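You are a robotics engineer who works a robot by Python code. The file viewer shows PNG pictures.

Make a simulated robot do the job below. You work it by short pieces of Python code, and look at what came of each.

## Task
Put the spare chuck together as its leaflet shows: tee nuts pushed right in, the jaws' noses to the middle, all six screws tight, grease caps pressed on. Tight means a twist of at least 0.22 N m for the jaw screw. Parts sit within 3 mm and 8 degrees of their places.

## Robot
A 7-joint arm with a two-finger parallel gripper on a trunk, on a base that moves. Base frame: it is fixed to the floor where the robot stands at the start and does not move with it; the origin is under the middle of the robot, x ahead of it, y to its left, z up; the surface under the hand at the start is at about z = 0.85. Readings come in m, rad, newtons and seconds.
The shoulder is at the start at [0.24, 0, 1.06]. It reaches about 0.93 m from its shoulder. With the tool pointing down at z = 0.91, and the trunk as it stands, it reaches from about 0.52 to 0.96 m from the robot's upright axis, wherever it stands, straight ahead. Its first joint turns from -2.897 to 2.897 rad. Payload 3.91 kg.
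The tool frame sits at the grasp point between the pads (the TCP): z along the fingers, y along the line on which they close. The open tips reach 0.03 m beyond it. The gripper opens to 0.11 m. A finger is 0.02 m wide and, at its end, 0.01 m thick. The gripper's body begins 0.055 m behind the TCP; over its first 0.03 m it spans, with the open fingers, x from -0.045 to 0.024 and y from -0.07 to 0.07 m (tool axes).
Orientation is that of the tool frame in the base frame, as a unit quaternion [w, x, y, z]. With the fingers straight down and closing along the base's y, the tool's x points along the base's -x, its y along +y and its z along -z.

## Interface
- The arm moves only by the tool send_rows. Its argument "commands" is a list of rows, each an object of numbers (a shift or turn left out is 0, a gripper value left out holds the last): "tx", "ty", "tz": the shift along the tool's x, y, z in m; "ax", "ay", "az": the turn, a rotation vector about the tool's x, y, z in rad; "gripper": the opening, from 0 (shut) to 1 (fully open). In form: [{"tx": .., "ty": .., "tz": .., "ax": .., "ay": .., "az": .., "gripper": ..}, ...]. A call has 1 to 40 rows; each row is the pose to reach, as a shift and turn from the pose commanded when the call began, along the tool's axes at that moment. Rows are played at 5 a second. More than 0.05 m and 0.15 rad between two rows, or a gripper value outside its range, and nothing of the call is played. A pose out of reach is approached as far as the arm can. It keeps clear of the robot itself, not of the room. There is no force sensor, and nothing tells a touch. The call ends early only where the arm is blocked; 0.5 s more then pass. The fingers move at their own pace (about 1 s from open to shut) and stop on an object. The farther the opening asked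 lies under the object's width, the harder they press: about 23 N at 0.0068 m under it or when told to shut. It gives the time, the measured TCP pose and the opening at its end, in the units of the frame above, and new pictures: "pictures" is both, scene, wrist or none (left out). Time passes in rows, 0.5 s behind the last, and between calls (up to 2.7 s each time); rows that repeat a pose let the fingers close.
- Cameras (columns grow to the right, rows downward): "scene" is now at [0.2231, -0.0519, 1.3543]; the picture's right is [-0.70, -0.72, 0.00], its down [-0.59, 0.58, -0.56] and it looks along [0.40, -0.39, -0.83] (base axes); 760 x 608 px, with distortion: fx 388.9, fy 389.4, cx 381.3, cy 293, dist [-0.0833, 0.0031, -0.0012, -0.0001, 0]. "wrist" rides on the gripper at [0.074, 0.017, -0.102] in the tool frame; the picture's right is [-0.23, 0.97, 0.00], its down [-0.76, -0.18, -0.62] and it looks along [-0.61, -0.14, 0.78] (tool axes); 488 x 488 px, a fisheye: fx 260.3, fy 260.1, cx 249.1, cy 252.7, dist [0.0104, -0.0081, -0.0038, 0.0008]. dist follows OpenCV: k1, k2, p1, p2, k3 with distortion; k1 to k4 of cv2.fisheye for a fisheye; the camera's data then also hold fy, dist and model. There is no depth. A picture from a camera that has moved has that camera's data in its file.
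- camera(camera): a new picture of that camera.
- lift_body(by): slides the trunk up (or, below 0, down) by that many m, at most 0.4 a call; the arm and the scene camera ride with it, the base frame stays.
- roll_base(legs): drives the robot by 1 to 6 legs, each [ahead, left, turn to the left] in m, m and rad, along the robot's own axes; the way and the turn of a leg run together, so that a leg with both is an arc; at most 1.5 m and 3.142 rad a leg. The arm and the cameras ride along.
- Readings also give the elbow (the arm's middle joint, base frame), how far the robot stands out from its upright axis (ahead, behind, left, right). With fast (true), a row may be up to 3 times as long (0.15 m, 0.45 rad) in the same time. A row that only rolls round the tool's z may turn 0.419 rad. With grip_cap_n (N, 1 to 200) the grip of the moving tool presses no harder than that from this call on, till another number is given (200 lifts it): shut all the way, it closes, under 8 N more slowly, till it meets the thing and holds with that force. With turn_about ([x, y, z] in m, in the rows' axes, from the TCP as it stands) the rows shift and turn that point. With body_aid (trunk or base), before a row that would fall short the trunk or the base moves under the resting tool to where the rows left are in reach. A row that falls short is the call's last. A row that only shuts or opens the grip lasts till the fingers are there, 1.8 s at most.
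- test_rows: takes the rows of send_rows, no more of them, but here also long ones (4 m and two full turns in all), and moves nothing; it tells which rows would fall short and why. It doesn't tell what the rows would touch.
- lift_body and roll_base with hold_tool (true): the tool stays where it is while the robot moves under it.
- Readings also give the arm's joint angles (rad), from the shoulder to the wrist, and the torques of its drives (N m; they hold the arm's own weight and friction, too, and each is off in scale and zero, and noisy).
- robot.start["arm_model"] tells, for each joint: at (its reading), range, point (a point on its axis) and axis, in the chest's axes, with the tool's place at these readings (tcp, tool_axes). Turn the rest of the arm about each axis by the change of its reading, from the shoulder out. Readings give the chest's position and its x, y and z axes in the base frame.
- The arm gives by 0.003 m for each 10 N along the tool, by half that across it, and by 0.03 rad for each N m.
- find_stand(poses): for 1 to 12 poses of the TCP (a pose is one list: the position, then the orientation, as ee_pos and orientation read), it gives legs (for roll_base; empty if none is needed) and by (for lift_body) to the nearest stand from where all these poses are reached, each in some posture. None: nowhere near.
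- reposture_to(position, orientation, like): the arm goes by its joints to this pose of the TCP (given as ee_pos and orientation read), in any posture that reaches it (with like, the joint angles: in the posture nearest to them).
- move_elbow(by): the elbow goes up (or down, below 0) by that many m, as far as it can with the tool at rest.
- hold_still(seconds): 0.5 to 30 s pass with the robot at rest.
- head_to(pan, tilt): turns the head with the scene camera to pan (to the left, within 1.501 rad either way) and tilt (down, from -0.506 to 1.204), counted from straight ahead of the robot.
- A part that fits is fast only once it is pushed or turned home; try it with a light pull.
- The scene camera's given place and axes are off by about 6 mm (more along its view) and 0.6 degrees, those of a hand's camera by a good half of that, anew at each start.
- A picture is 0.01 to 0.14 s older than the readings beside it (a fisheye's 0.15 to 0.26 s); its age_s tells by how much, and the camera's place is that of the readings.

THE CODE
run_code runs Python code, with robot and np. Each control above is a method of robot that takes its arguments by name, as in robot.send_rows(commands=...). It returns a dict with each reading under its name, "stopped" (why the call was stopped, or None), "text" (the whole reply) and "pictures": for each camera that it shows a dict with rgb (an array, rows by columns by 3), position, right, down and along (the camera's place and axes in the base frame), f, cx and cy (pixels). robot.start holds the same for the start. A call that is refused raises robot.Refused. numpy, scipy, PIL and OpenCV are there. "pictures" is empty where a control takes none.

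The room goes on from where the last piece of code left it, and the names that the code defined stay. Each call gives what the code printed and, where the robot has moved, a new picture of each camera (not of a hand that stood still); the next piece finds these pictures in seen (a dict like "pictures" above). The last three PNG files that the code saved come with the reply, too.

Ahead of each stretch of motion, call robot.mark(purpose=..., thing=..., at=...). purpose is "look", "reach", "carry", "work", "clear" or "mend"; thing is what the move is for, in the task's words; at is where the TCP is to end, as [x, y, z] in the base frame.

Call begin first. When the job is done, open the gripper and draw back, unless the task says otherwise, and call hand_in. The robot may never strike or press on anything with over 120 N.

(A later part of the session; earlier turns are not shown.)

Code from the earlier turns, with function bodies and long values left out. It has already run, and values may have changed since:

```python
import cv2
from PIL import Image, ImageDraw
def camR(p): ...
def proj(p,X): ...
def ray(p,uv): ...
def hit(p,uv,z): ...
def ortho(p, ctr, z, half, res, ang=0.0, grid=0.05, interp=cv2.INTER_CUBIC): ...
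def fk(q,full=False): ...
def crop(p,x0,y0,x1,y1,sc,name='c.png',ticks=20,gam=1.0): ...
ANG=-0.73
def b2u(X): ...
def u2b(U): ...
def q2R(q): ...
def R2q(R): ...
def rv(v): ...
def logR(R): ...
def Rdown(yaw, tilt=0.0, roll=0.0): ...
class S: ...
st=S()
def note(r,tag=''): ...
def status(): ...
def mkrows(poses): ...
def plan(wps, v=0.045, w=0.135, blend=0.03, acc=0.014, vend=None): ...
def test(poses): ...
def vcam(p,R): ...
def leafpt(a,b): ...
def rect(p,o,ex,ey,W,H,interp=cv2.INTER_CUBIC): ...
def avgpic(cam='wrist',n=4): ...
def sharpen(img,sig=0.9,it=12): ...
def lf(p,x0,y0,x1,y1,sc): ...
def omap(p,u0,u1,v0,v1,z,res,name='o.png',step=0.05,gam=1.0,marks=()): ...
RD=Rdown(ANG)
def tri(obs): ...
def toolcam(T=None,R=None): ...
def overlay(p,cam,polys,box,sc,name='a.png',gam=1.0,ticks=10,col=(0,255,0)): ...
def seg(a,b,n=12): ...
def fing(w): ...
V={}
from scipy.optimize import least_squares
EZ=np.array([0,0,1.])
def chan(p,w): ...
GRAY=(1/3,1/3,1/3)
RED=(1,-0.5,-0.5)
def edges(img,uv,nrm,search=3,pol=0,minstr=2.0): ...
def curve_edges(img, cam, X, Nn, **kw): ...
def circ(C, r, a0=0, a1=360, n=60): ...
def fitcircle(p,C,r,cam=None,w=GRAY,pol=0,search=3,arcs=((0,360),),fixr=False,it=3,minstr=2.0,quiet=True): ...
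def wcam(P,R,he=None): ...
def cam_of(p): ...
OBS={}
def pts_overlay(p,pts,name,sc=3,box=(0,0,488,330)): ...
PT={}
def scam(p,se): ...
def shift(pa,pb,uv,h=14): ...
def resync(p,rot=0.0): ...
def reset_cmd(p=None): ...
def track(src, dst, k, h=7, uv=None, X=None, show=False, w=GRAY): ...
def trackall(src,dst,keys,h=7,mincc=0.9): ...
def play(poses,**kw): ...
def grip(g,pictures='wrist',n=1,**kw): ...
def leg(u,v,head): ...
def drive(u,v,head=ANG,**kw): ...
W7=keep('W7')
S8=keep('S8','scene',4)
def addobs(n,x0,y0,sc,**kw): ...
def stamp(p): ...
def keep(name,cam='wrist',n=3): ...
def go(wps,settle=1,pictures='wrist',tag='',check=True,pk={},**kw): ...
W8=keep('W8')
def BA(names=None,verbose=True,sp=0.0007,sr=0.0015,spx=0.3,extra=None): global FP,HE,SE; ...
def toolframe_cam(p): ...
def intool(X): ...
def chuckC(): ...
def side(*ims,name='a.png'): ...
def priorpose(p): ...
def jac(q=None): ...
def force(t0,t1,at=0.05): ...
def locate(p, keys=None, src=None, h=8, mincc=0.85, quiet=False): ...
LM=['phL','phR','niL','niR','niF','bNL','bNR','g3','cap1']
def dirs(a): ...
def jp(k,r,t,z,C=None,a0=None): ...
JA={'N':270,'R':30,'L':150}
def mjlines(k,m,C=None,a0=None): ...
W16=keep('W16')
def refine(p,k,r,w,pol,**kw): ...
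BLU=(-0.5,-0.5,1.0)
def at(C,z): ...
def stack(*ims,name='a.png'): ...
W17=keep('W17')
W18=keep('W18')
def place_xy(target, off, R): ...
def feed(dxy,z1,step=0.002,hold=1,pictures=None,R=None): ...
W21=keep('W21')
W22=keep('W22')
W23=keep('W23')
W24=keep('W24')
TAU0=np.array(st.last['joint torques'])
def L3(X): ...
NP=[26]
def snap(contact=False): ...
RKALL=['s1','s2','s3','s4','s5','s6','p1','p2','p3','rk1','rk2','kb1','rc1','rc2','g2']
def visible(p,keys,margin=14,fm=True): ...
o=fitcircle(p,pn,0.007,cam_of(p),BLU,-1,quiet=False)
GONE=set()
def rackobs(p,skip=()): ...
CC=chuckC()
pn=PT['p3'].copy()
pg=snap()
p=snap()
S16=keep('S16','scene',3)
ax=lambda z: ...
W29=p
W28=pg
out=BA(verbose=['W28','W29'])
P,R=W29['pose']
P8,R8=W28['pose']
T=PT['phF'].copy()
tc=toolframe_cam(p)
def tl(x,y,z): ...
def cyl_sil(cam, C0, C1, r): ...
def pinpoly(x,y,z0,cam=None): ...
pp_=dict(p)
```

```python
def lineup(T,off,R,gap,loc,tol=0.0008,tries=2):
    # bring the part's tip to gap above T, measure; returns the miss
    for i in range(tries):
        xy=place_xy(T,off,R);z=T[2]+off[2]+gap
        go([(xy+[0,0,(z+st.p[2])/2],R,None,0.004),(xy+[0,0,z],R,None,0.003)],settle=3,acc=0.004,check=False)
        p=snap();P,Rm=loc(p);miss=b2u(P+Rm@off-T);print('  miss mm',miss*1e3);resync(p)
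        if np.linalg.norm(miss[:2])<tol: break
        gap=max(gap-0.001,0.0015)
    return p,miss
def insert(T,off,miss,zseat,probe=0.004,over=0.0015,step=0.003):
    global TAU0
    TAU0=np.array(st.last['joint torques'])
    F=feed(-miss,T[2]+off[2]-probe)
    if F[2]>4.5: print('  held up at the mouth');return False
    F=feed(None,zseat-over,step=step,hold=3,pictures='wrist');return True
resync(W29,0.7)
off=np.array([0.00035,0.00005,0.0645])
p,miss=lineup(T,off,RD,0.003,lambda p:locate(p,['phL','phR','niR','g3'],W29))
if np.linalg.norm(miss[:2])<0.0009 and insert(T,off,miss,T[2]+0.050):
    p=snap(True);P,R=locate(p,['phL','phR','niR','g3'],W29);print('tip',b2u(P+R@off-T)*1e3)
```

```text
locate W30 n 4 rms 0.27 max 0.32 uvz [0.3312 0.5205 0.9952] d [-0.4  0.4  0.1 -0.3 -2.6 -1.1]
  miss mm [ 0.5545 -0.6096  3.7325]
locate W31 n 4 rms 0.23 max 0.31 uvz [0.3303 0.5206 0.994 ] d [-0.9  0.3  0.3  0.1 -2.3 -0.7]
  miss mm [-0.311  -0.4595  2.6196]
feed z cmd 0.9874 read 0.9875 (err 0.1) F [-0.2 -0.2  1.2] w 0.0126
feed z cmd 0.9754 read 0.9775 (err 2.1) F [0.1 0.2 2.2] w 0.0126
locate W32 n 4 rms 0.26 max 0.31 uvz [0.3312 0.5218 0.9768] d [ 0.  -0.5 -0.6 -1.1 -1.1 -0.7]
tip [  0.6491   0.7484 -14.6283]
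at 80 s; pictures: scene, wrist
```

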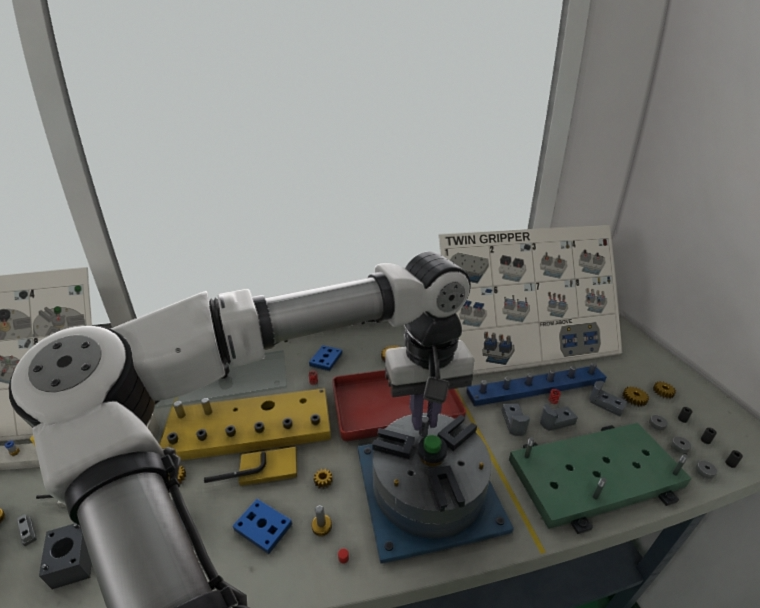

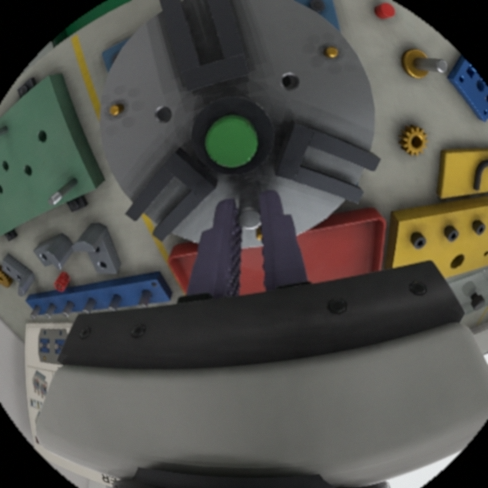

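```python
TC0=None
def fingermask(p,extra=None,grow=4):
    tc=wcam(np.zeros(3),np.eye(3));m=np.zeros((488,488),np.uint8)
    for s in(-1,1):
        h=cv2.convexHull(proj(tc,np.array([[x,s*(p['w']/2+t),z] for x in(-0.011,0.012) for t,z in((0,0.03),(0.012,0.03),(0.021,0.01),(0,-0.05),(0.026,-0.05))])).astype(np.float32));cv2.fillConvexPoly(m,h.astype(np.int32),1)
    if extra is not None:
        for e in extra: cv2.fillConvexPoly(m,cv2.convexHull(proj(tc,np.asarray(e)).astype(np.float32)).astype(np.int32),1)
    cv2.fillPoly(m,[np.array([[60,345],[78,305],[445,252],[462,280],[488,488],[0,488]],np.int32)],1)
    yy,xx=np.mgrid[:488,:488];m[np.hypot(xx-249,yy-252)>268]=1
    return cv2.dilate(m,np.ones((2*grow+1,2*grow+1),np.uint8))
def tcyl(x,y,z0,z1,r): 
    a=np.linspace(0,2*np.pi,16,endpoint=False);return np.array([[x+r*np.cos(t),y+r*np.sin(t),z] for t in a for z in(z0,z1)])
def tbox(x0,x1,y0,y1,z0,z1): return np.array([[x,y,z] for x in(x0,x1) for y in(y0,y1) for z in(z0,z1)])
def wcyl(C,r,z0,z1): return np.vstack([circ(at(C,z0),r,n=16),circ(at(C,z1),r,n=16)])
WOCC=[]   # convex things standing on the chuck (world points)
def worldmask(cam,things,grow=2):
    m=np.zeros((488,488),np.uint8)
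    for e in things:
        uv=proj(cam,e)
        if uv.min()>-2000: cv2.fillConvexPoly(m,cv2.convexHull(uv.astype(np.float32)).astype(np.int32),1)
    return cv2.dilate(m,np.ones((2*grow+1,2*grow+1),np.uint8))
def unmasked(m,uv):
    i=np.round(uv).astype(int);ok=(i>=0).all(1)&(i<488).all(1);ok[ok]=m[i[ok,1],i[ok,0]]==0;return ok
CM=dict(u=0.3306,v=0.4791,z=0.9269,a0=0.2,R=0.0842,r0=0.0293,r1=0.040,r2=0.085,hw=0.0153,sw=0.006,h=0.0115)
def mjbox(k,m=None):
    m=m or CM;C=u2b([m['u'],m['v'],m['z']]);return np.array([jp(k,r,t,z,C,m['a0']) for r in(m['r0'],m['r2']) for t in(-m['hw'],m['hw']) for z in(0,m['h'])])
def chuck_curves(m):
    C=u2b([m['u'],m['v'],m['z']]);o={}
    for i,a in enumerate((90,210,330)):
        X=circ(C,m['R'],a-46,a+46,24);o['rim%d'%i]=(X,(X-C)/m['R'])
    for k in JA:
        er,et=dirs(m['a0']+JA[k]);L=mjlines(k,m,C,m['a0']);nn=dict(inner=-er,sP=et,sM=-et,end=er,lP=-et,lM=et,oP=er,oM=er,bP=et,bM=-et,binner=-er)
        for n,(a,b) in L.items():
            d=np.linalg.norm(b-a);e=(b-a)/d*0.0018;o[k+n]=(seg(a+e,b-e,max(3,int(d/0.003))),nn[n])
    return o
def chuck_meas(p,m,search=2.0,held=None,skip=()):
    cam=cam_of(p);img=chan(p,GRAY);img=255*(np.maximum(img,0)/255)**0.8;M=fingermask(p,held)|worldmask(cam,p.get('occ',WOCC));out=[]
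    jm={k:worldmask(cam,[mjbox(k,m)],1) for k in JA}
    for n,(X,N) in chuck_curves(m).items():
        if any(n.startswith(s) for s in skip): continue
        N=np.broadcast_to(N,X.shape);face=((cam['position']-X)*N).sum(1);uv=proj(cam,X);ok=unmasked(M,uv);pol=0
        if n[:3]=='rim':
            ok&=unmasked(jm['N']|jm['R']|jm['L'],uv)
        else:
            sidepx=np.abs(((proj(cam,X-EZ*m['h']*(1 if n[1]!='b' else -1))-uv)*(lambda d:d/np.linalg.norm(d,axis=1)[:,None])(proj(cam,X+N*1e-4)-uv)).sum(1))
            if n[1]=='b': ok&=(face>0)&(sidepx>3.5);pol=1
            elif n[1] in 'le': ok&=(face<0)|(sidepx>3.5)
            else: ok&=(face<0)|(sidepx>3.5);
        if ok.sum()<2: continue
        e,k2,s=curve_edges(img,cam,X,N,search=search,pol=pol,minstr=2.5);ok&=k2
        if ok.any(): out.append((n,np.where(ok)[0],e[ok]))
    return out
def chuck_res(cam,cur,meas):
    r=[]
    for n,i,e in meas:
        uv=proj(cam,cur[n][0]);tg=np.gradient(uv,axis=0)[i];tg/=np.linalg.norm(tg,axis=1)[:,None];d=e-uv[i];r.append(d[:,0]*tg[:,1]-d[:,1]*tg[:,0])
    return np.concatenate(r)
cover_occ=[wcyl(CC,0.0207,0.927,0.946),wcyl(CC,0.0117,0.946,0.958)]
sets=[(W7,[tcyl(0,0,0.017,0.055,0.017)],[]),(W8,[tcyl(0,0,0.017,0.055,0.017)],[]),(W18,[tcyl(0,0,0.024,0.034,0.021)],cover_occ[:1]),(W21,None,cover_occ[:1]),(W24,[tcyl(0,0,0.02,0.035,0.012)],cover_occ[:1]),(W29,[tcyl(0,0,0.019,0.066,0.007)],cover_occ),(V['W31'],[tcyl(0,0,0.019,0.066,0.007)],cover_occ)]
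keys=list(CM);sc=np.array([1 if k!='a0' else 1000 for k in keys])
for it,srch in enumerate((3,2,1.5)):
    for q,h,oc in sets: q['occ']=oc
    ms=[chuck_meas(q,CM,srch,h) for q,h,oc in sets]
    def f(x):
        cur=chuck_curves(dict(zip(keys,x*sc)));return np.concatenate([chuck_res(cam_of(q),cur,m) for (q,h,oc),m in zip(sets,ms)])
    s=least_squares(f,np.array([CM[k] for k in keys])/sc,loss='cauchy',f_scale=0.4,x_scale=1e-3);CM=dict(zip(keys,map(float,s.x*sc)));r_=f(s.x)
    print({k:round(v,4) for k,v in CM.items()},len(r_),'med',np.median(np.abs(r_)))
def showchuck(p,meas=None,box=(90,0,400,250),sc=4.5,name='a.png'):
    c=cam_of(p);im=overlay(p,c,[X for n,(X,N) in chuck_curves(CM).items() if n[1]!='b'],box,sc,None,0.6,20);d=ImageDraw.Draw(im)
    for n,i,e in meas or []:
        for q in (e-box[:2])*sc: d.ellipse([q[0]-1.5,q[1]-1.5,q[0]+1.5,q[1]+1.5],fill=(255,0,0))
    if name: im.save(name)
    return im
showchuck(W29,ms[5])
```

```text
Traceback (most recent call last):
  File "code65", line 67, in <module>
    s=least_squares(f,np.array([CM[k] for k in keys])/sc,loss='cauchy',f_scale=0.4,x_scale=1e-3);CM=dict(zip(keys,map(float,s.x*sc)));r_=f(s.x)
  File "code65", line 66, in f
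    cur=chuck_curves(dict(zip(keys,x*sc)));return np.concatenate([chuck_res(cam_of(q),cur,m) for (q,h,oc),m in zip(sets,ms)])
                                                                  ~~~~~~~~~^^^^^^^^^^^^^^^^^
  File "code65", line 57, in chuck_res
    uv=proj(cam,cur[n][0]);tg=np.gradient(uv,axis=0)[i];tg/=np.linalg.norm(tg,axis=1)[:,None];d=e-uv[i];r.append(d[:,0]*tg[:,1]-d[:,1]*tg[:,0])
                              ~~~~~~~~~~~~~~~~~~~~~~^^^
IndexError: index 14 is out of bounds for axis 0 with size 14
at 80 s; pictures: none, as the robot has not moved
```

```python
NS=dict(inner=9,binner=9,sP=16,sM=16,bP=16,bM=16,end=4,lP=13,lM=13,oP=3,oM=3)
def chuck_curves(m):
    C=u2b([m['u'],m['v'],m['z']]);o={}
    for i,a in enumerate((90,210,330)):
        X=circ(C,m['R'],a-46,a+46,24);o['rim%d'%i]=(X,(X-C)/m['R'])
    for k in JA:
        er,et=dirs(m['a0']+JA[k]);L=mjlines(k,m,C,m['a0']);nn=dict(inner=-er,sP=et,sM=-et,end=er,lP=-et,lM=et,oP=er,oM=er,bP=et,bM=-et,binner=-er)
        for n,(a,b) in L.items():
            d=np.linalg.norm(b-a);e=(b-a)/d*0.0018;o[k+n]=(seg(a+e,b-e,NS[n]),nn[n])
    return o
for it,srch in enumerate((3,2,1.5)):
    ms=[chuck_meas(q,CM,srch,h) for q,h,oc in sets]
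    def f(x):
        cur=chuck_curves(dict(zip(keys,x*sc)));return np.concatenate([chuck_res(cam_of(q),cur,m) for (q,h,oc),m in zip(sets,ms)])
    s=least_squares(f,np.array([CM[k] for k in keys])/sc,loss='cauchy',f_scale=0.4,x_scale=1e-3);CM=dict(zip(keys,map(float,s.x*sc)));r_=f(s.x)
    print({k:round(v,4) for k,v in CM.items()},len(r_),'med',np.median(np.abs(r_)))
def showchuck(p,meas=None,box=(90,0,400,250),sc=4.5,name='a.png'):
    c=cam_of(p);im=overlay(p,c,[X for n,(X,N) in chuck_curves(CM).items() if n[1]!='b'],box,sc,None,0.6,20);d=ImageDraw.Draw(im)
    for n,i,e in meas or []:
        for q in (e-box[:2])*sc: d.ellipse([q[0]-1.5,q[1]-1.5,q[0]+1.5,q[1]+1.5],fill=(255,0,0))
    if name: im.save(name)
    return im
showchuck(W29,ms[5])
```

```text
{'u': 0.331, 'v': 0.4795, 'z': 0.9267, 'a0': 0.2097, 'R': 0.0839, 'r0': 0.0292, 'r1': 0.0404, 'r2': 0.0847, 'hw': 0.0159, 'sw': 0.0064, 'h': 0.0115} 1074 med 0.29094052407809623
{'u': 0.331, 'v': 0.4796, 'z': 0.9267, 'a0': 0.2302, 'R': 0.084, 'r0': 0.0292, 'r1': 0.0404, 'r2': 0.0845, 'hw': 0.0159, 'sw': 0.0064, 'h': 0.0116} 1074 med 0.2777438619696855
{'u': 0.331, 'v': 0.4796, 'z': 0.9267, 'a0': 0.2296, 'R': 0.084, 'r0': 0.0292, 'r1': 0.0404, 'r2': 0.0846, 'hw': 0.0159, 'sw': 0.0064, 'h': 0.0116} 1063 med 0.26565598560498715
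at 80 s; pictures: a.png
```

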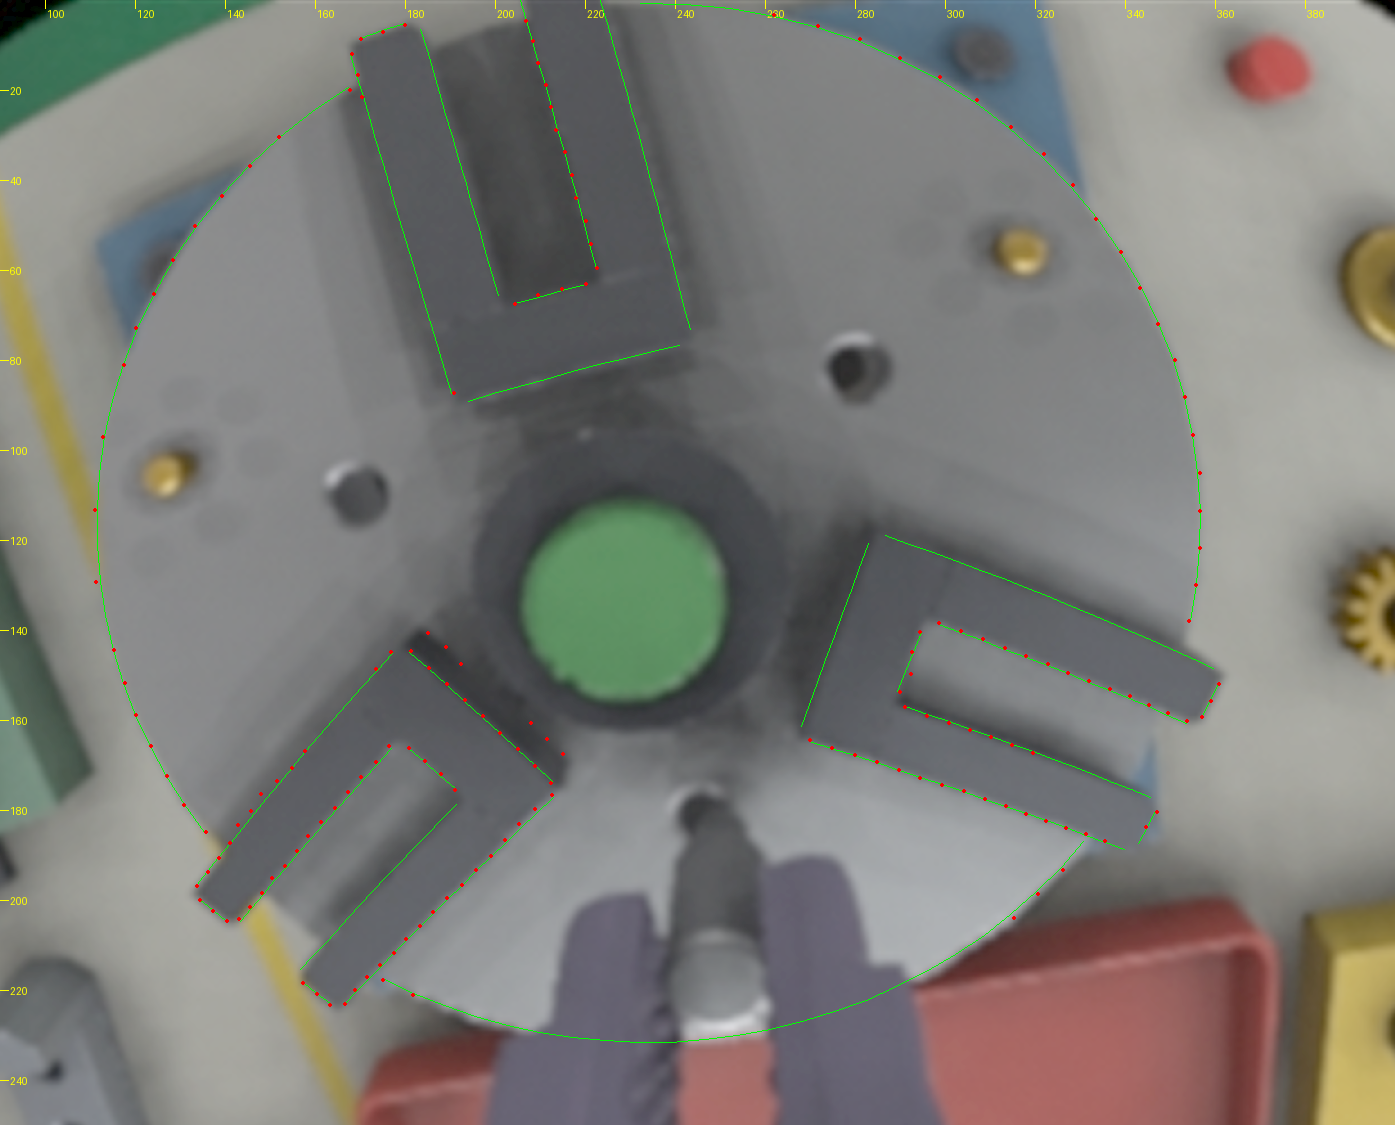

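```python
def chucklocate(p,held=None,skip=(),sp=0.0012,sr=0.002,first=5,quiet=False,curves=None):
    P0,R0=priorpose(p);p.pop('pose',None);p['occ']=list(WOCC);cur=chuck_curves(CM);x=np.zeros(6)
    for srch in (first,2.5,1.5):
        p['pose']=(P0+x[:3],rv(x[3:])@R0);m=chuck_meas(p,CM,srch,held,skip)
        def f(x):
            r=chuck_res(wcam(P0+x[:3],rv(x[3:])@R0),cur,m);s_=0.4*max(1,srch/2.5);r=np.sign(r)*s_*np.sqrt(np.log1p((r/s_)**2))
            return np.r_[r/0.6,x[:2]/(sp*2),x[2]/sp,x[3:]/sr]
        x=least_squares(f,x,x_scale=1e-3).x
    p['pose']=(P0+x[:3],rv(x[3:])@R0);r=chuck_res(wcam(*p['pose']),cur,m);p['meas']=m
    if not quiet: print('chuck',p['name'],'n',len(r),'med %.2f'%np.median(np.abs(r)),'uvz',b2u(p['pose'][0]),'d',np.round(x*1e3,1))
    return p['pose']
CC=u2b([CM['u'],CM['v'],CM['z']])
c0=np.mean([PT[k] for k in('phF','phL','phR')],0);print([np.linalg.norm(PT[k]-c0) for k in('phF','phL','phR')]);c0=np.mean([PT[k] for k in('niF','niL','niR')],0);print([np.linalg.norm(PT[k]-c0) for k in('niF','niL','niR')],b2u(c0))
HOLE={k:CC+0.0418*dirs(CM['a0']+a)[0] for k,a in dict(F=90,L=210,R=330).items()}
NIP={k:CC+0.070*dirs(CM['a0']+a)[0] for k,a in dict(F=90,L=210,R=330).items()}
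WOCC[:]=cover_occ;PINH=[tcyl(0,0,0.019,0.066,0.007)]
for n in ('W29','W30','W31','W32'):
    q=dict(V[n]);P,R=chucklocate(q,PINH);print('   tip',b2u(P+R@off-HOLE['F'])*1e3)
def fetch_rack(k,r_,zgrip,g,label,Rg=RD,via=1.0,first=None):
    X=PT[k].copy();robot.mark(purpose="reach",thing=label,at=L3(at(X,zgrip)))
    go((first or [(st.p+[0,0,0.035],None,g)])+[(at(X,via),Rg,g),(at(X,X[2]+0.04),Rg,g,0.03)],settle=3,blend=0.05)
    p=snap();P,R=rackobs(p);o=fitcircle(p,X,r_,cam_of(p),BLU,-1);X=o['C'];print('  part in tool',R.T@(X-P)*1e3,'r %.2f'%(o['r']*1e3));resync(p,0.7)
    if np.linalg.norm((X-PT[k])[:2])>0.003 or o['n']<30: raise RuntimeError('part not where expected')
    go([(at(X,zgrip),Rg,g,0.012)],settle=0,acc=0.008,pictures=None,check=False)
    grip(0.0);GONE.add(k);p=snap();P,R=rackobs(p);t=R.T@(X-P);print('  width',st.w,'top in tool',t*1e3);resync(p,0.5);return t,p
robot.mark(purpose="clear",thing="stop pin",at=L3(at(st.p,1.01)))
r=play([(st.p+[0,0,0.0012],RD,0.2)],pictures=None);WOCC.append(wcyl(HOLE['F'],0.0067,0.927,0.958))
t,pg=fetch_rack('p2',0.007,0.9195,0.25,"stop pin")
T=HOLE['R'];R3=Rdown(ANG+np.radians(45));off=np.array([t[0],0.00005,t[2]+0.0446])
robot.mark(purpose="carry",thing="stop pin",at=L3(at(T,0.977)))
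xy=place_xy(T,off,R3)
r=go([(st.p+[0,0,0.025],RD,None,0.012),(at(st.p,1.04),RD,None),(xy+[0,0,1.05],R3,None),(xy+[0,0,0.999],R3,None,0.02)],settle=3,blend=0.06);status()
p=snap();P,R=chucklocate(p,PINH);print('miss',b2u(P+R@off-T)*1e3)
pp_=dict(p);pp_['rgb']=sharpen(p['f32'],0.9,15)
a=overlay(pp_,tc,pinpoly(t[0]*1e3,0,t[2]*1e3)+[(RD@R.T@(circ(T,0.0048)-P).T).T],(225,165,275,240),10,None,0.6)
side(a,showchuck(p,p['meas'],(90,40,420,300),2.9,None))
```

```text
[np.float64(0.04182232057605607), np.float64(0.04184962115443517), np.float64(0.041832391202526034)]
[np.float64(0.07007980935037357), np.float64(0.06998503977158764), np.float64(0.07013155314157367)] [0.3309 0.4805 0.9334]
chuck W29 n 181 med 0.24 uvz [0.328  0.5219 0.9986] d [ 0.9  0.1 -0.7  0.5  0.9  1.7]
   tip [-2.898   0.2155  7.3861]
chuck W30 n 168 med 0.23 uvz [0.331  0.5208 0.995 ] d [-0.   0.2 -0.1  0.1  1.1 -1.6]
   tip [ 0.1113 -0.9127  3.7686]
chuck W31 n 179 med 0.23 uvz [0.3301 0.5209 0.9939] d [-0.6  0.3  0.2  0.3  1.3 -0.6]
   tip [-0.8569 -0.7929  2.7167]
chuck W32 n 178 med 0.24 uvz [0.3313 0.522  0.9766] d [ 0.1 -0.7 -0.7  0.5  1.7 -0.7]
   tip [  0.3216   0.2872 -14.5454]
locate W33 n 11 rms 0.29 max 0.54 uvz [-0.0227  0.6875  0.9389] d [-0.4  0.1 -1.   1.5 -4.3 -1.1]
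  part in tool [-0.234  -0.8436 38.5087] r 7.05
locate W34 n 9 rms 0.34 max 0.72 uvz [-0.0209  0.6883  0.9198] d [-0.3 -0.4 -0.1  2.2 -3.4 -0.7]
  width 0.0129 top in tool [ 0.3638  1.0287 19.4479]
t 90.8 stopped None | uvz [0.368  0.4599 1.0019] err mm [-0.  -1.2  2.9] rot mrad [-2.1  3.9  0.6] w 0.0129 
 q [-0.586  1.92   1.358  2.079  1.166  1.573  0.829] base [-0.2055, -0.0416, -0.723] chest z 1.0607 elbow [0.0075 0.4132 1.1927]
chuck W35 n 135 med 0.20 uvz [0.3683 0.46   1.0013] d [-0.3 -0.2 -0.4  0.5 -0.4  0.7]
miss [ 1.4382  0.7985 10.6068]
at 91 s; pictures: scene, wrist, a.png
```

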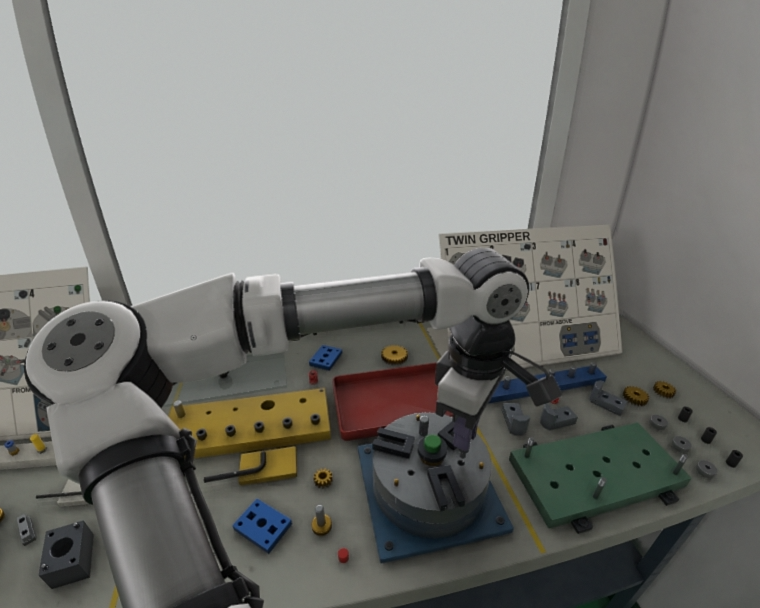

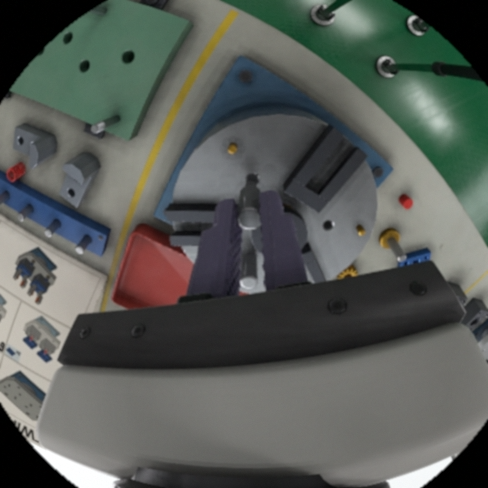

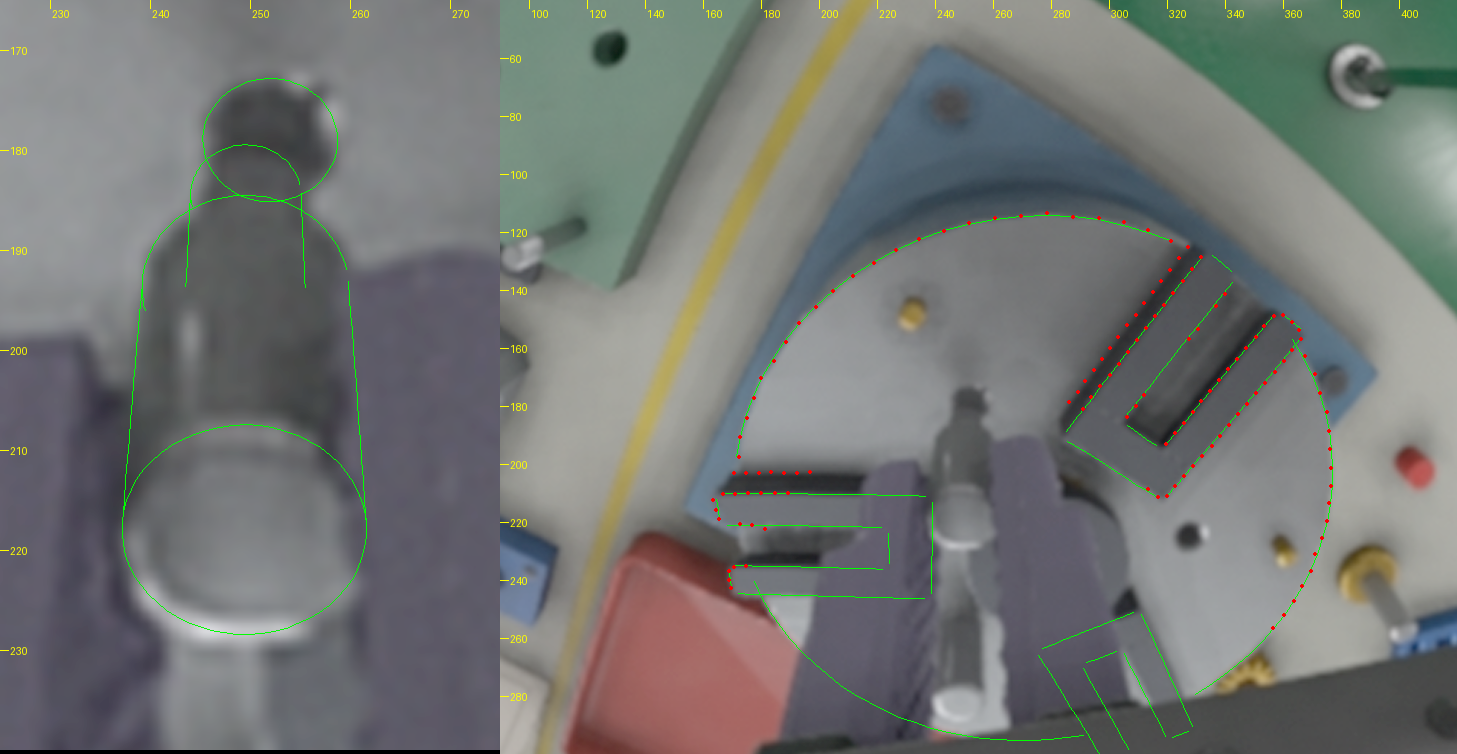

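```python
resync(p,0.7)
locp=lambda p:chucklocate(p,PINH)
p,miss=lineup(T,off,R3,0.003,locp,tol=0.0009)
if np.linalg.norm(miss[:2])<0.0009 and insert(T,off,miss,T[2]+t[2]+0.0302):
    p=snap(True);P,R=locp(p);print('tip',b2u(P+R@off-T)*1e3)
```

```text
chuck W36 n 133 med 0.22 uvz [0.3671 0.4604 0.9941] d [ 0.2 -1.4 -0.6  0.3 -0.4  0.5]
  miss mm [0.1944 1.2715 3.3222]
chuck W37 n 129 med 0.18 uvz [0.3667 0.4583 0.9931] d [-0.9 -0.4 -0.5  0.2 -0.3  0.4]
  miss mm [-0.2037 -0.7542  2.3182]
feed z cmd 0.9867 read 0.9886 (err 1.9) F [-0.5 -0.1  1.6] w 0.0129
feed z cmd 0.9748 read 0.9764 (err 1.6) F [ 0.2  0.1 -0.1] w 0.0129
chuck W38 n 130 med 0.21 uvz [0.367  0.4596 0.9755] d [ 0.  -0.7 -1.   0.2 -0.2 -0.6]
tip [  0.2024   0.4821 -15.1936]
at 96 s; pictures: scene, wrist
```

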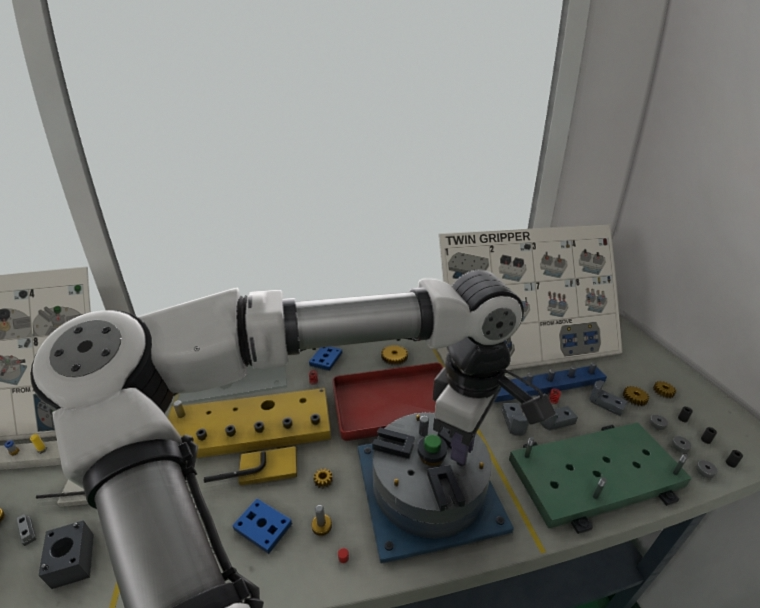

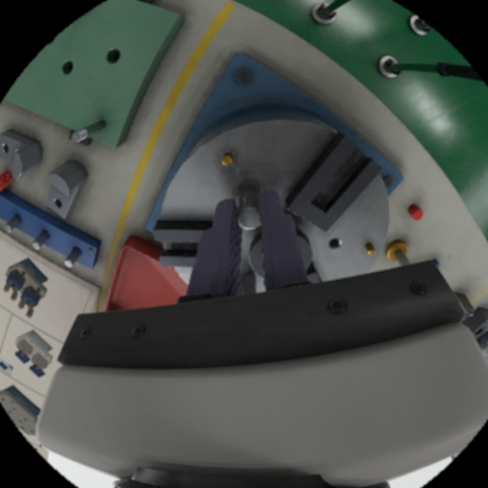

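```python
def resync(p,rot=0.0,gain=1.0):
    P,R=p['pose'] if 'pose' in p else priorpose(p)
    d=(P-p['cp'])*gain;st.p=st.p+d;st.off=np.zeros(3)
    if rot: st.R=rv(rot*logR(R@p['cR'].T))@st.R
    return d
def lineup(T,off,R,gap,loc,tol=0.0009,tries=2,gain=0.7):
    for i in range(tries):
        xy=place_xy(T,off,R);z=T[2]+off[2]+gap
        go([(xy+[0,0,(z+st.p[2])/2],R,None,0.004),(xy+[0,0,z],R,None,0.003)],settle=3,acc=0.004,check=False)
        p=snap();P,Rm=loc(p);miss=b2u(P+Rm@off-T);print('  miss mm',miss*1e3)
        if np.linalg.norm(miss[:2])<tol: st.p[2]=P[2];break
        resync(p,0,gain);gap=max(gap-0.001,0.0015)
    return p,miss
def insert(T,off,miss,zseat,probe=0.004,over=0.0015,step=0.003):
    global TAU0
    TAU0=np.array(st.last['joint torques'])
    F=feed(-miss*0.6,T[2]+off[2]-probe)
    if F[2]>4.5: print('  held up at the mouth');return False
    F=feed(None,zseat-over,step=step,hold=3,pictures='wrist');return True
robot.mark(purpose="clear",thing="stop pin",at=L3(at(st.p,1.01)))
r=play([(st.p+[0,0,0.0005],R3,0.2)],pictures=None);WOCC.append(wcyl(HOLE['R'],0.0067,0.927,0.958))
Rg=Rdown(ANG+0.25)
t,pg=fetch_rack('p1',0.007,0.9195,0.25,"stop pin",Rg)
T=HOLE['L'];R3=Rdown(ANG-np.radians(45));off=np.array([t[0],0.00005,t[2]+0.0446])
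robot.mark(purpose="carry",thing="stop pin",at=L3(at(T,0.977)))
xy=place_xy(T,off,R3)
r=go([(st.p+[0,0,0.025],None,None,0.012),(at(st.p,1.02),None,None),(xy+[0,0,1.04],R3,None),(xy+[0,0,0.999],R3,None,0.02)],settle=3,blend=0.06);status()
p=snap();P,R=chucklocate(p,PINH);print('miss',b2u(P+R@off-T)*1e3)
pp_=dict(p);pp_['rgb']=sharpen(p['f32'],0.9,15)
a=overlay(pp_,tc,pinpoly(t[0]*1e3,0,t[2]*1e3)+[(RD@R.T@(circ(T,0.0048)-P).T).T],(225,165,275,240),8,'a.png',0.6)
```

```text
locate W39 n 6 rms 0.28 max 0.44 uvz [-0.0705  0.6882  0.9393] d [-0.2 -0.4 -0.6  2.8 -1.4 -0.1]
  part in tool [ 0.4806 -0.5363 38.861 ] r 6.98
locate W40 n 5 rms 0.15 max 0.27 uvz [-0.0699  0.6877  0.9203] d [ 0.  -0.1  0.3  2.4 -1.6  0.1]
  width 0.0126 top in tool [-0.0862  0.0272 19.8544]
t 106.4 stopped None | uvz [0.2942 0.4571 1.0006] err mm [-0.6  1.4  1.6] rot mrad [-2.9  2.7 -1.7] w 0.0126 
 q [-0.782  1.791  1.258  2.189  1.208  1.684  2.468] base [-0.2055, -0.0416, -0.723] chest z 1.0624 elbow [-0.0584  0.3864  1.1499]
chuck W41 n 152 med 0.22 uvz [0.295  0.4563 0.9992] d [-0.9  0.4 -0.7 -0.1 -0.6 -1.6]
miss [ 0.2834 -2.0668  8.0801]
at 106 s; pictures: scene, wrist, a.png
```

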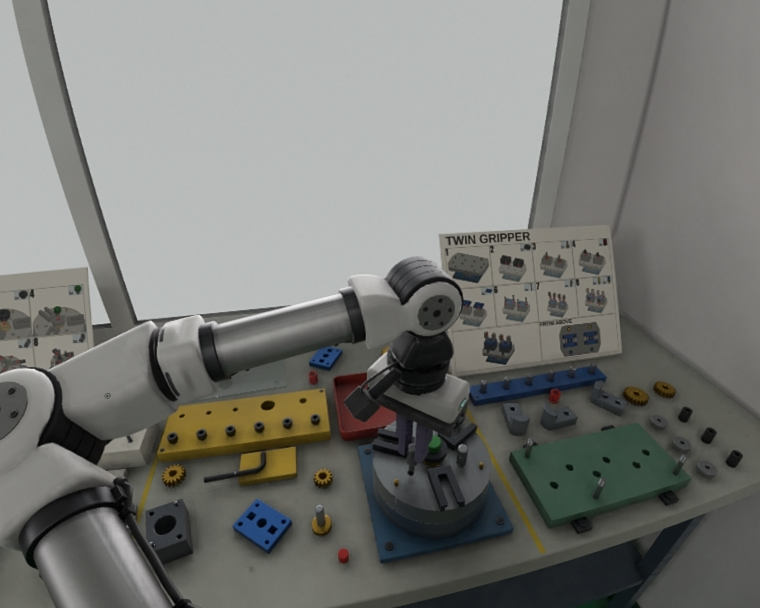

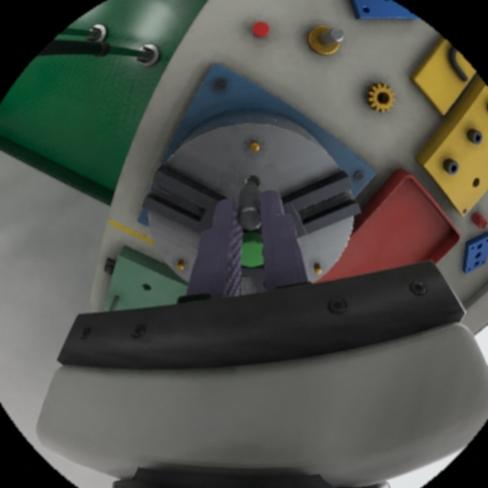

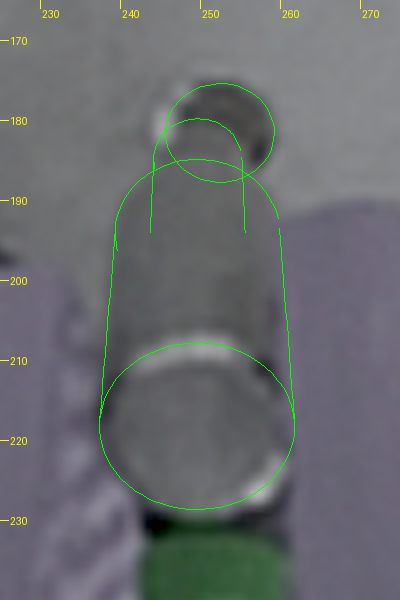

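```python
resync(p,0.7,0.85)
p,miss=lineup(T,off,R3,0.003,locp,tol=0.001)
if np.linalg.norm(miss[:2])<0.001 and insert(T,off,miss,T[2]+t[2]+0.0300):
    p=snap(True);P,R=locp(p);print('tip',b2u(P+R@off-T)*1e3)
print(out['cap1'])
```

```text
chuck W42 n 145 med 0.25 uvz [0.2945 0.4587 0.9941] d [ 0.1  0.1 -0.8  0.1 -0.  -0.3]
  miss mm [-0.2179  0.2592  2.9418]
feed z cmd 0.9871 read 0.9876 (err 0.5) F [ 0.3 -0.2  1.7] w 0.0126
feed z cmd 0.9750 read 0.9766 (err 1.6) F [-0.2 -0.   0.3] w 0.0126
chuck W43 n 137 med 0.21 uvz [0.2951 0.4588 0.9756] d [ 0.3 -0.7 -0.9 -0.  -0.4 -0.4]
tip [  0.4495   0.3232 -15.5869]
[0.1903 0.4024 0.8598 0.0017]
at 110 s; pictures: scene, wrist
```

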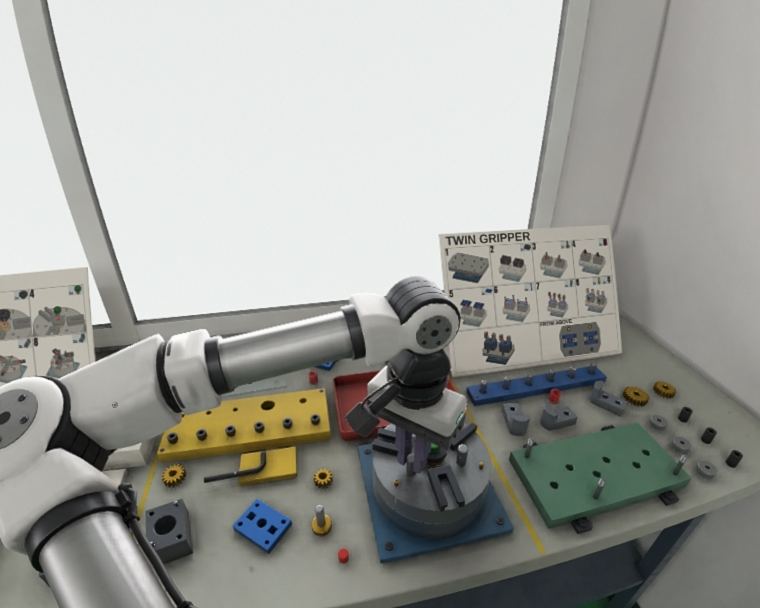

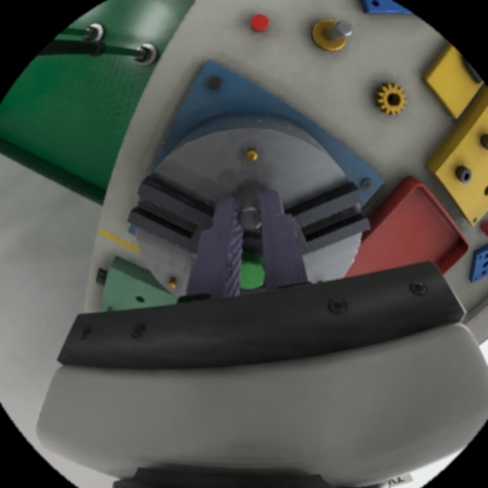

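```python
robot.mark(purpose="clear",thing="stop pin",at=L3(at(st.p,1.01)))
r=play([(st.p+[0,0,0.0005],R3,0.2)],pictures=None);WOCC.append(wcyl(HOLE['L'],0.0067,0.927,0.958))
cp1=PT['cap1'].copy();Rg=Rdown(ANG-0.3)
robot.mark(purpose="reach",thing="grease cap",at=L3(at(cp1,0.8805)))
wps=[(st.p+[0,0,0.03],None,0.27),(at(cp1,0.99),Rg,0.27),(at(cp1,0.905),Rg,0.27,0.03)]
print(test(plan(wps+[(at(cp1,0.88),Rg,0.27)])))
r=go(wps,settle=3,blend=0.04);status()
p=snap();W44=p
o=fitcircle(p,cp1,0.007,cam_of(p),RED,-1,search=6,arcs=((-40,200),),quiet=False)
overlay(p,cam_of(p),[circ(o['C'],o['r']),circ(at(o['C'],0.847),o['r'],170,350)],(220,160,280,220),10,'a.png',0.8)
```

```text
every row is in reach
t 113.8 stopped None | uvz [0.1889 0.4035 0.9055] err mm [1.7 0.2 0.5] rot mrad [-3.3  6.4 -3.8] w 0.0295 
 q [-1.183  1.674  1.429  2.498  1.391  1.567  2.129] base [-0.2055, -0.0416, -0.723] chest z 1.0629 elbow [-0.1521  0.2794  1.1043]
  circle uvz [0.1914 0.4018 0.8598] r 6.91 mm rms 0.16 px n 37
at 114 s; pictures: scene, wrist, a.png
```

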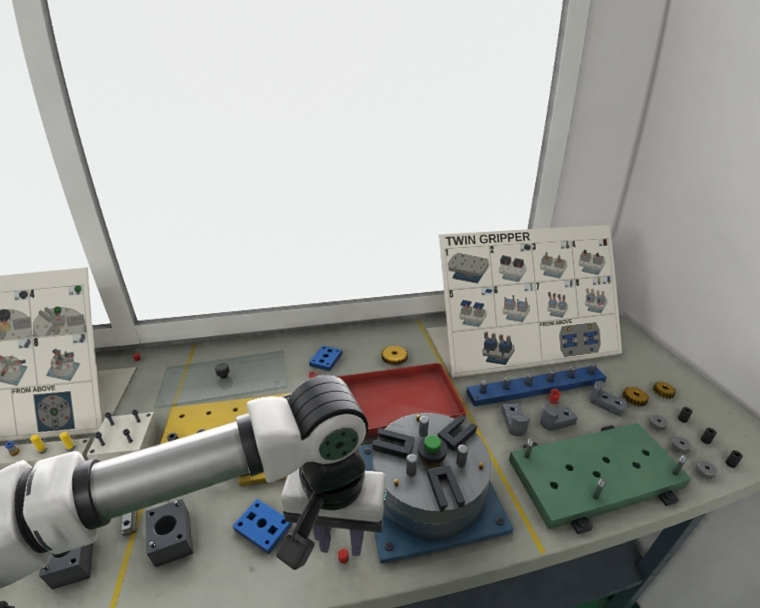

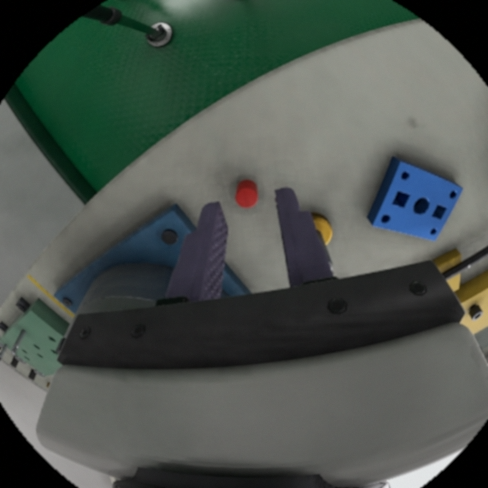

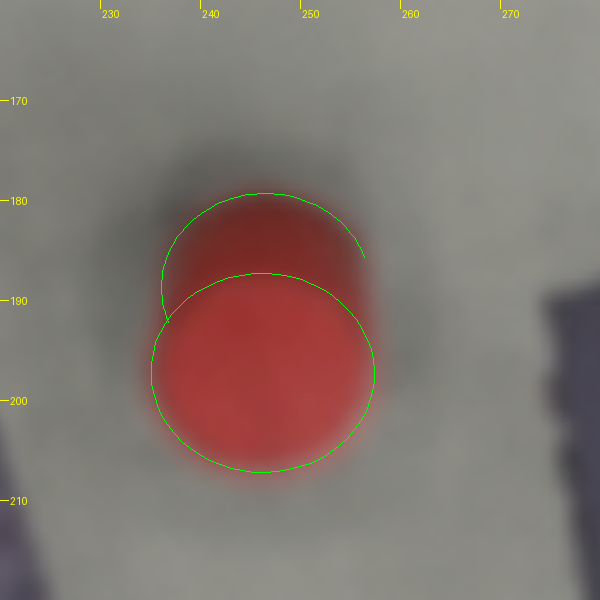

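```python
BP=['bp0','bp1','bp2','bp3','bp4','bNL']
P,R=locate(W44,visible(W44,BP),W7,h=8,mincc=0.8)
o=fitcircle(W44,cp1,0.007,cam_of(W44),RED,-1,search=4,arcs=((-40,200),),quiet=False);X=o['C'].copy();resync(W44,0.7)
r=go([(at(X,0.8808),Rg,0.27,0.012)],settle=0,acc=0.008,pictures=None)
r=grip(0.0);p=snap();W45=p;P,R=locate(p,visible(p,BP),W44,h=8,mincc=0.8);t=R.T@(X-P);print('width',st.w,'top in tool',t*1e3);resync(p,0.5)
def capfit(p,zt,quiet=False):
    tc=toolframe_cam(p);a0=np.degrees(0)
    o=fitcircle(p,[0,0,-zt],0.0069,tc,RED,-1,arcs=((10,170),),search=4);o2=fitcircle(p,[0,0,-zt-0.0125],0.0069,tc,RED,-1,arcs=((200,340),),search=4,fixr=True)
    if not quiet: print('  cap top',intool(o['C'])*1e3,'r %.2f'%(o['r']*1e3),'bottom',intool(o2['C'])*1e3)
    return intool(o['C']),intool(o2['C'])
capfit(p,t[2])
T=NIP['L']+[0,0,0.007];R3=Rdown(ANG-np.radians(45));off=np.array([t[0],0.00005,t[2]+0.0125])
robot.mark(purpose="carry",thing="grease cap",at=L3(at(T,0.96)))
xy=place_xy(T,off,R3)
r=go([(at(st.p,0.985),None,None),(xy+[0,0,0.995],R3,None),(xy+[0,0,0.978],R3,None,0.012)],settle=3,blend=0.03);status()
CAPH=[tcyl(0,0,0.019,0.036,0.0075)]
p=snap();W46=p;P,R=chucklocate(p,CAPH);print('miss',b2u(P+R@off-T)*1e3);capfit(p,t[2])
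overlay(p,cam_of(p),[circ(T,0.0032),circ(NIP['L'],0.0032)],(220,165,280,235),10,'a.png',0.7)
```

```text
locate W44 n 5 rms 0.27 max 0.37 uvz [0.1888 0.4033 0.9043] d [ 0.8 -0.1 -1.3  0.1  1.5 -0.5]
  circle uvz [0.1907 0.4018 0.8598] r 6.85 mm rms 0.16 px n 37
locate W45 n 5 rms 0.27 max 0.45 uvz [0.1919 0.4018 0.8816] d [-0.3 -0.  -0.2  0.3  1.6  1.2]
width 0.0131 top in tool [ 0.4227  1.1913 21.7867]
  cap top [-0.1233 -0.4233 21.7867] r 6.36 bottom [ 0.9076 -0.1255 34.2867]
t 118.3 stopped None | uvz [0.2722 0.4435 0.9802] err mm [-1.8 -0.3  2.2] rot mrad [-2.7 -5.7  1.2] w 0.013 
 q [-0.86   1.763  1.276  2.272  1.241  1.669  2.473] base [-0.2055, -0.0416, -0.723] chest z 1.06 elbow [-0.0805  0.3664  1.1395]
chuck W46 n 90 med 0.25 uvz [0.2715 0.4446 0.9781] d [ 0.3 -0.3 -1.   0.2 -0.3 -0.3]
miss [ 0.5386  0.1825 10.135 ]
  cap top [-0.5636 -0.4175 21.7867] r 6.04 bottom [ 0.9076 -0.0584 34.2867]
at 118 s; pictures: scene, wrist, a.png
```

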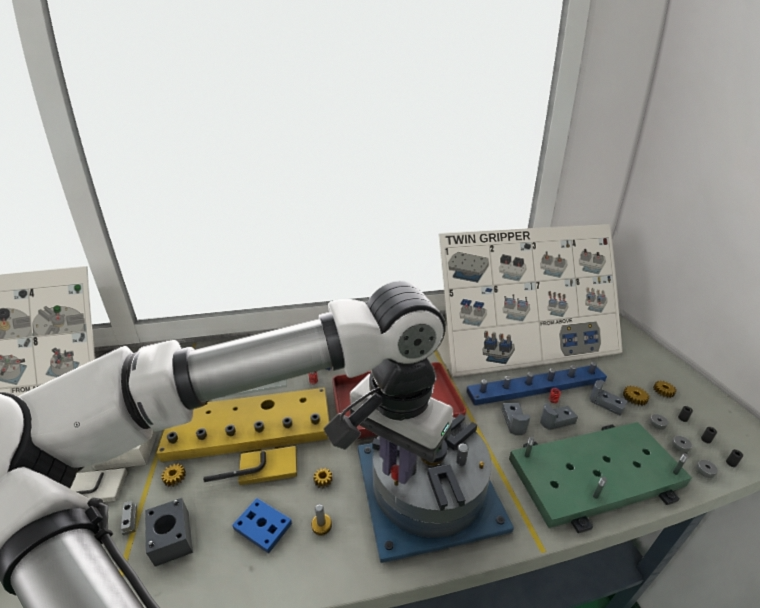

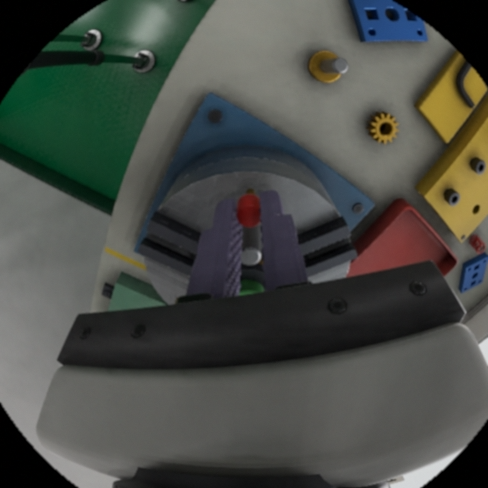

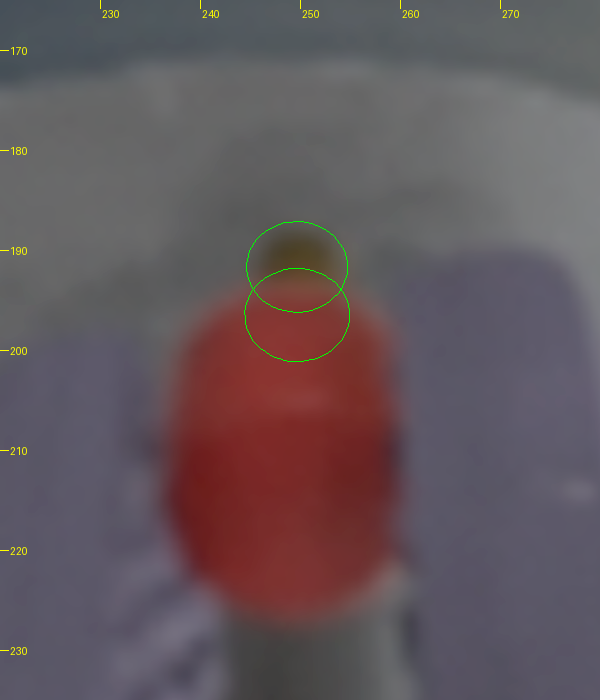

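```python
resync(p,0.7,0.85)
locc=lambda p:chucklocate(p,CAPH)
p,miss=lineup(T,off,R3,0.003,locc,tol=0.0008)
TAU0=np.array(st.last['joint torques'])
robot.mark(purpose="work",thing="grease cap",at=L3(at(T,0.961)))
if np.linalg.norm(miss[:2])<0.0008:
    F=feed(-miss*0.6,0.9645)
    F=feed(None,0.9595,step=0.0025,hold=3,pictures='wrist')
    p=snap(True);P,R=locc(p);print('cap bottom rel. nipple top',b2u(P+R@off-T)*1e3);capfit(p,t[2])
```

```text
chuck W47 n 84 med 0.26 uvz [0.2709 0.4456 0.9702] d [ 0.1 -0.  -0.6  0.2  0.7  0.7]
  miss mm [0.1638 0.9543 2.2567]
chuck W48 n 77 med 0.20 uvz [0.2706 0.4443 0.9704] d [ 0.   0.  -0.5  0.3  1.2  1.4]
  miss mm [-0.1693 -0.4342  2.3935]
feed z cmd 0.9645 read 0.9687 (err 4.2) F [-0.4  0.2  8.8] w 0.013
feed z cmd 0.9595 read 0.9600 (err 0.5) F [2.3 1.9 1.1] w 0.013
chuck W49 n 73 med 0.22 uvz [0.2715 0.4458 0.9587] d [ 0.3 -0.5 -0.8  0.1 -0.1 -0.3]
cap bottom rel. nipple top [ 0.8331  1.0684 -9.2856]
  cap top [-0.6906 -0.6453 21.7867] r 5.98 bottom [ 0.0078  0.0873 34.2867]
at 123 s; pictures: scene, wrist
```

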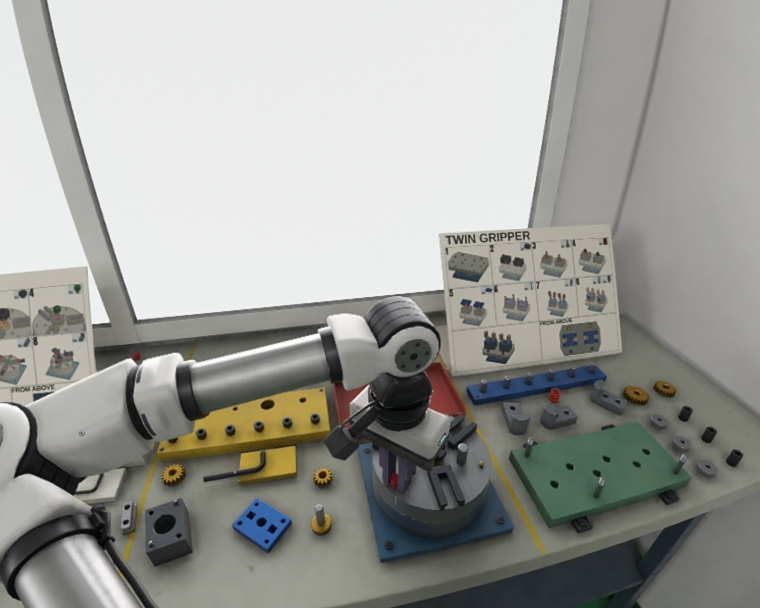

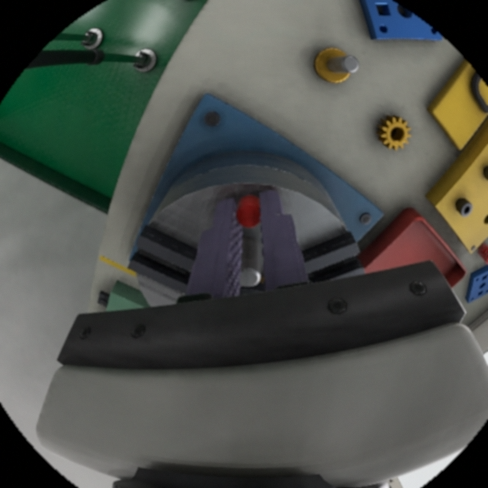

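```python
S17=keep('S17','scene',4);W49=p
N=NIP['L']
a=overlay(V['W48'],cam_of(V['W48']),[],(225,180,275,240),10,None,0.6)
b=overlay(p,cam_of(p),[circ(N,0.0068,150,330)],(225,180,275,240),10,None,0.6)
c=overlay(S17,S8['fit'],[circ(N,0.0068,180,360),circ(N+[0,0,0.012],0.0068)],(380,462,415,500),15,None,0.7)
side(a,b,c)
```

```text
at 123 s; pictures: a.png
```

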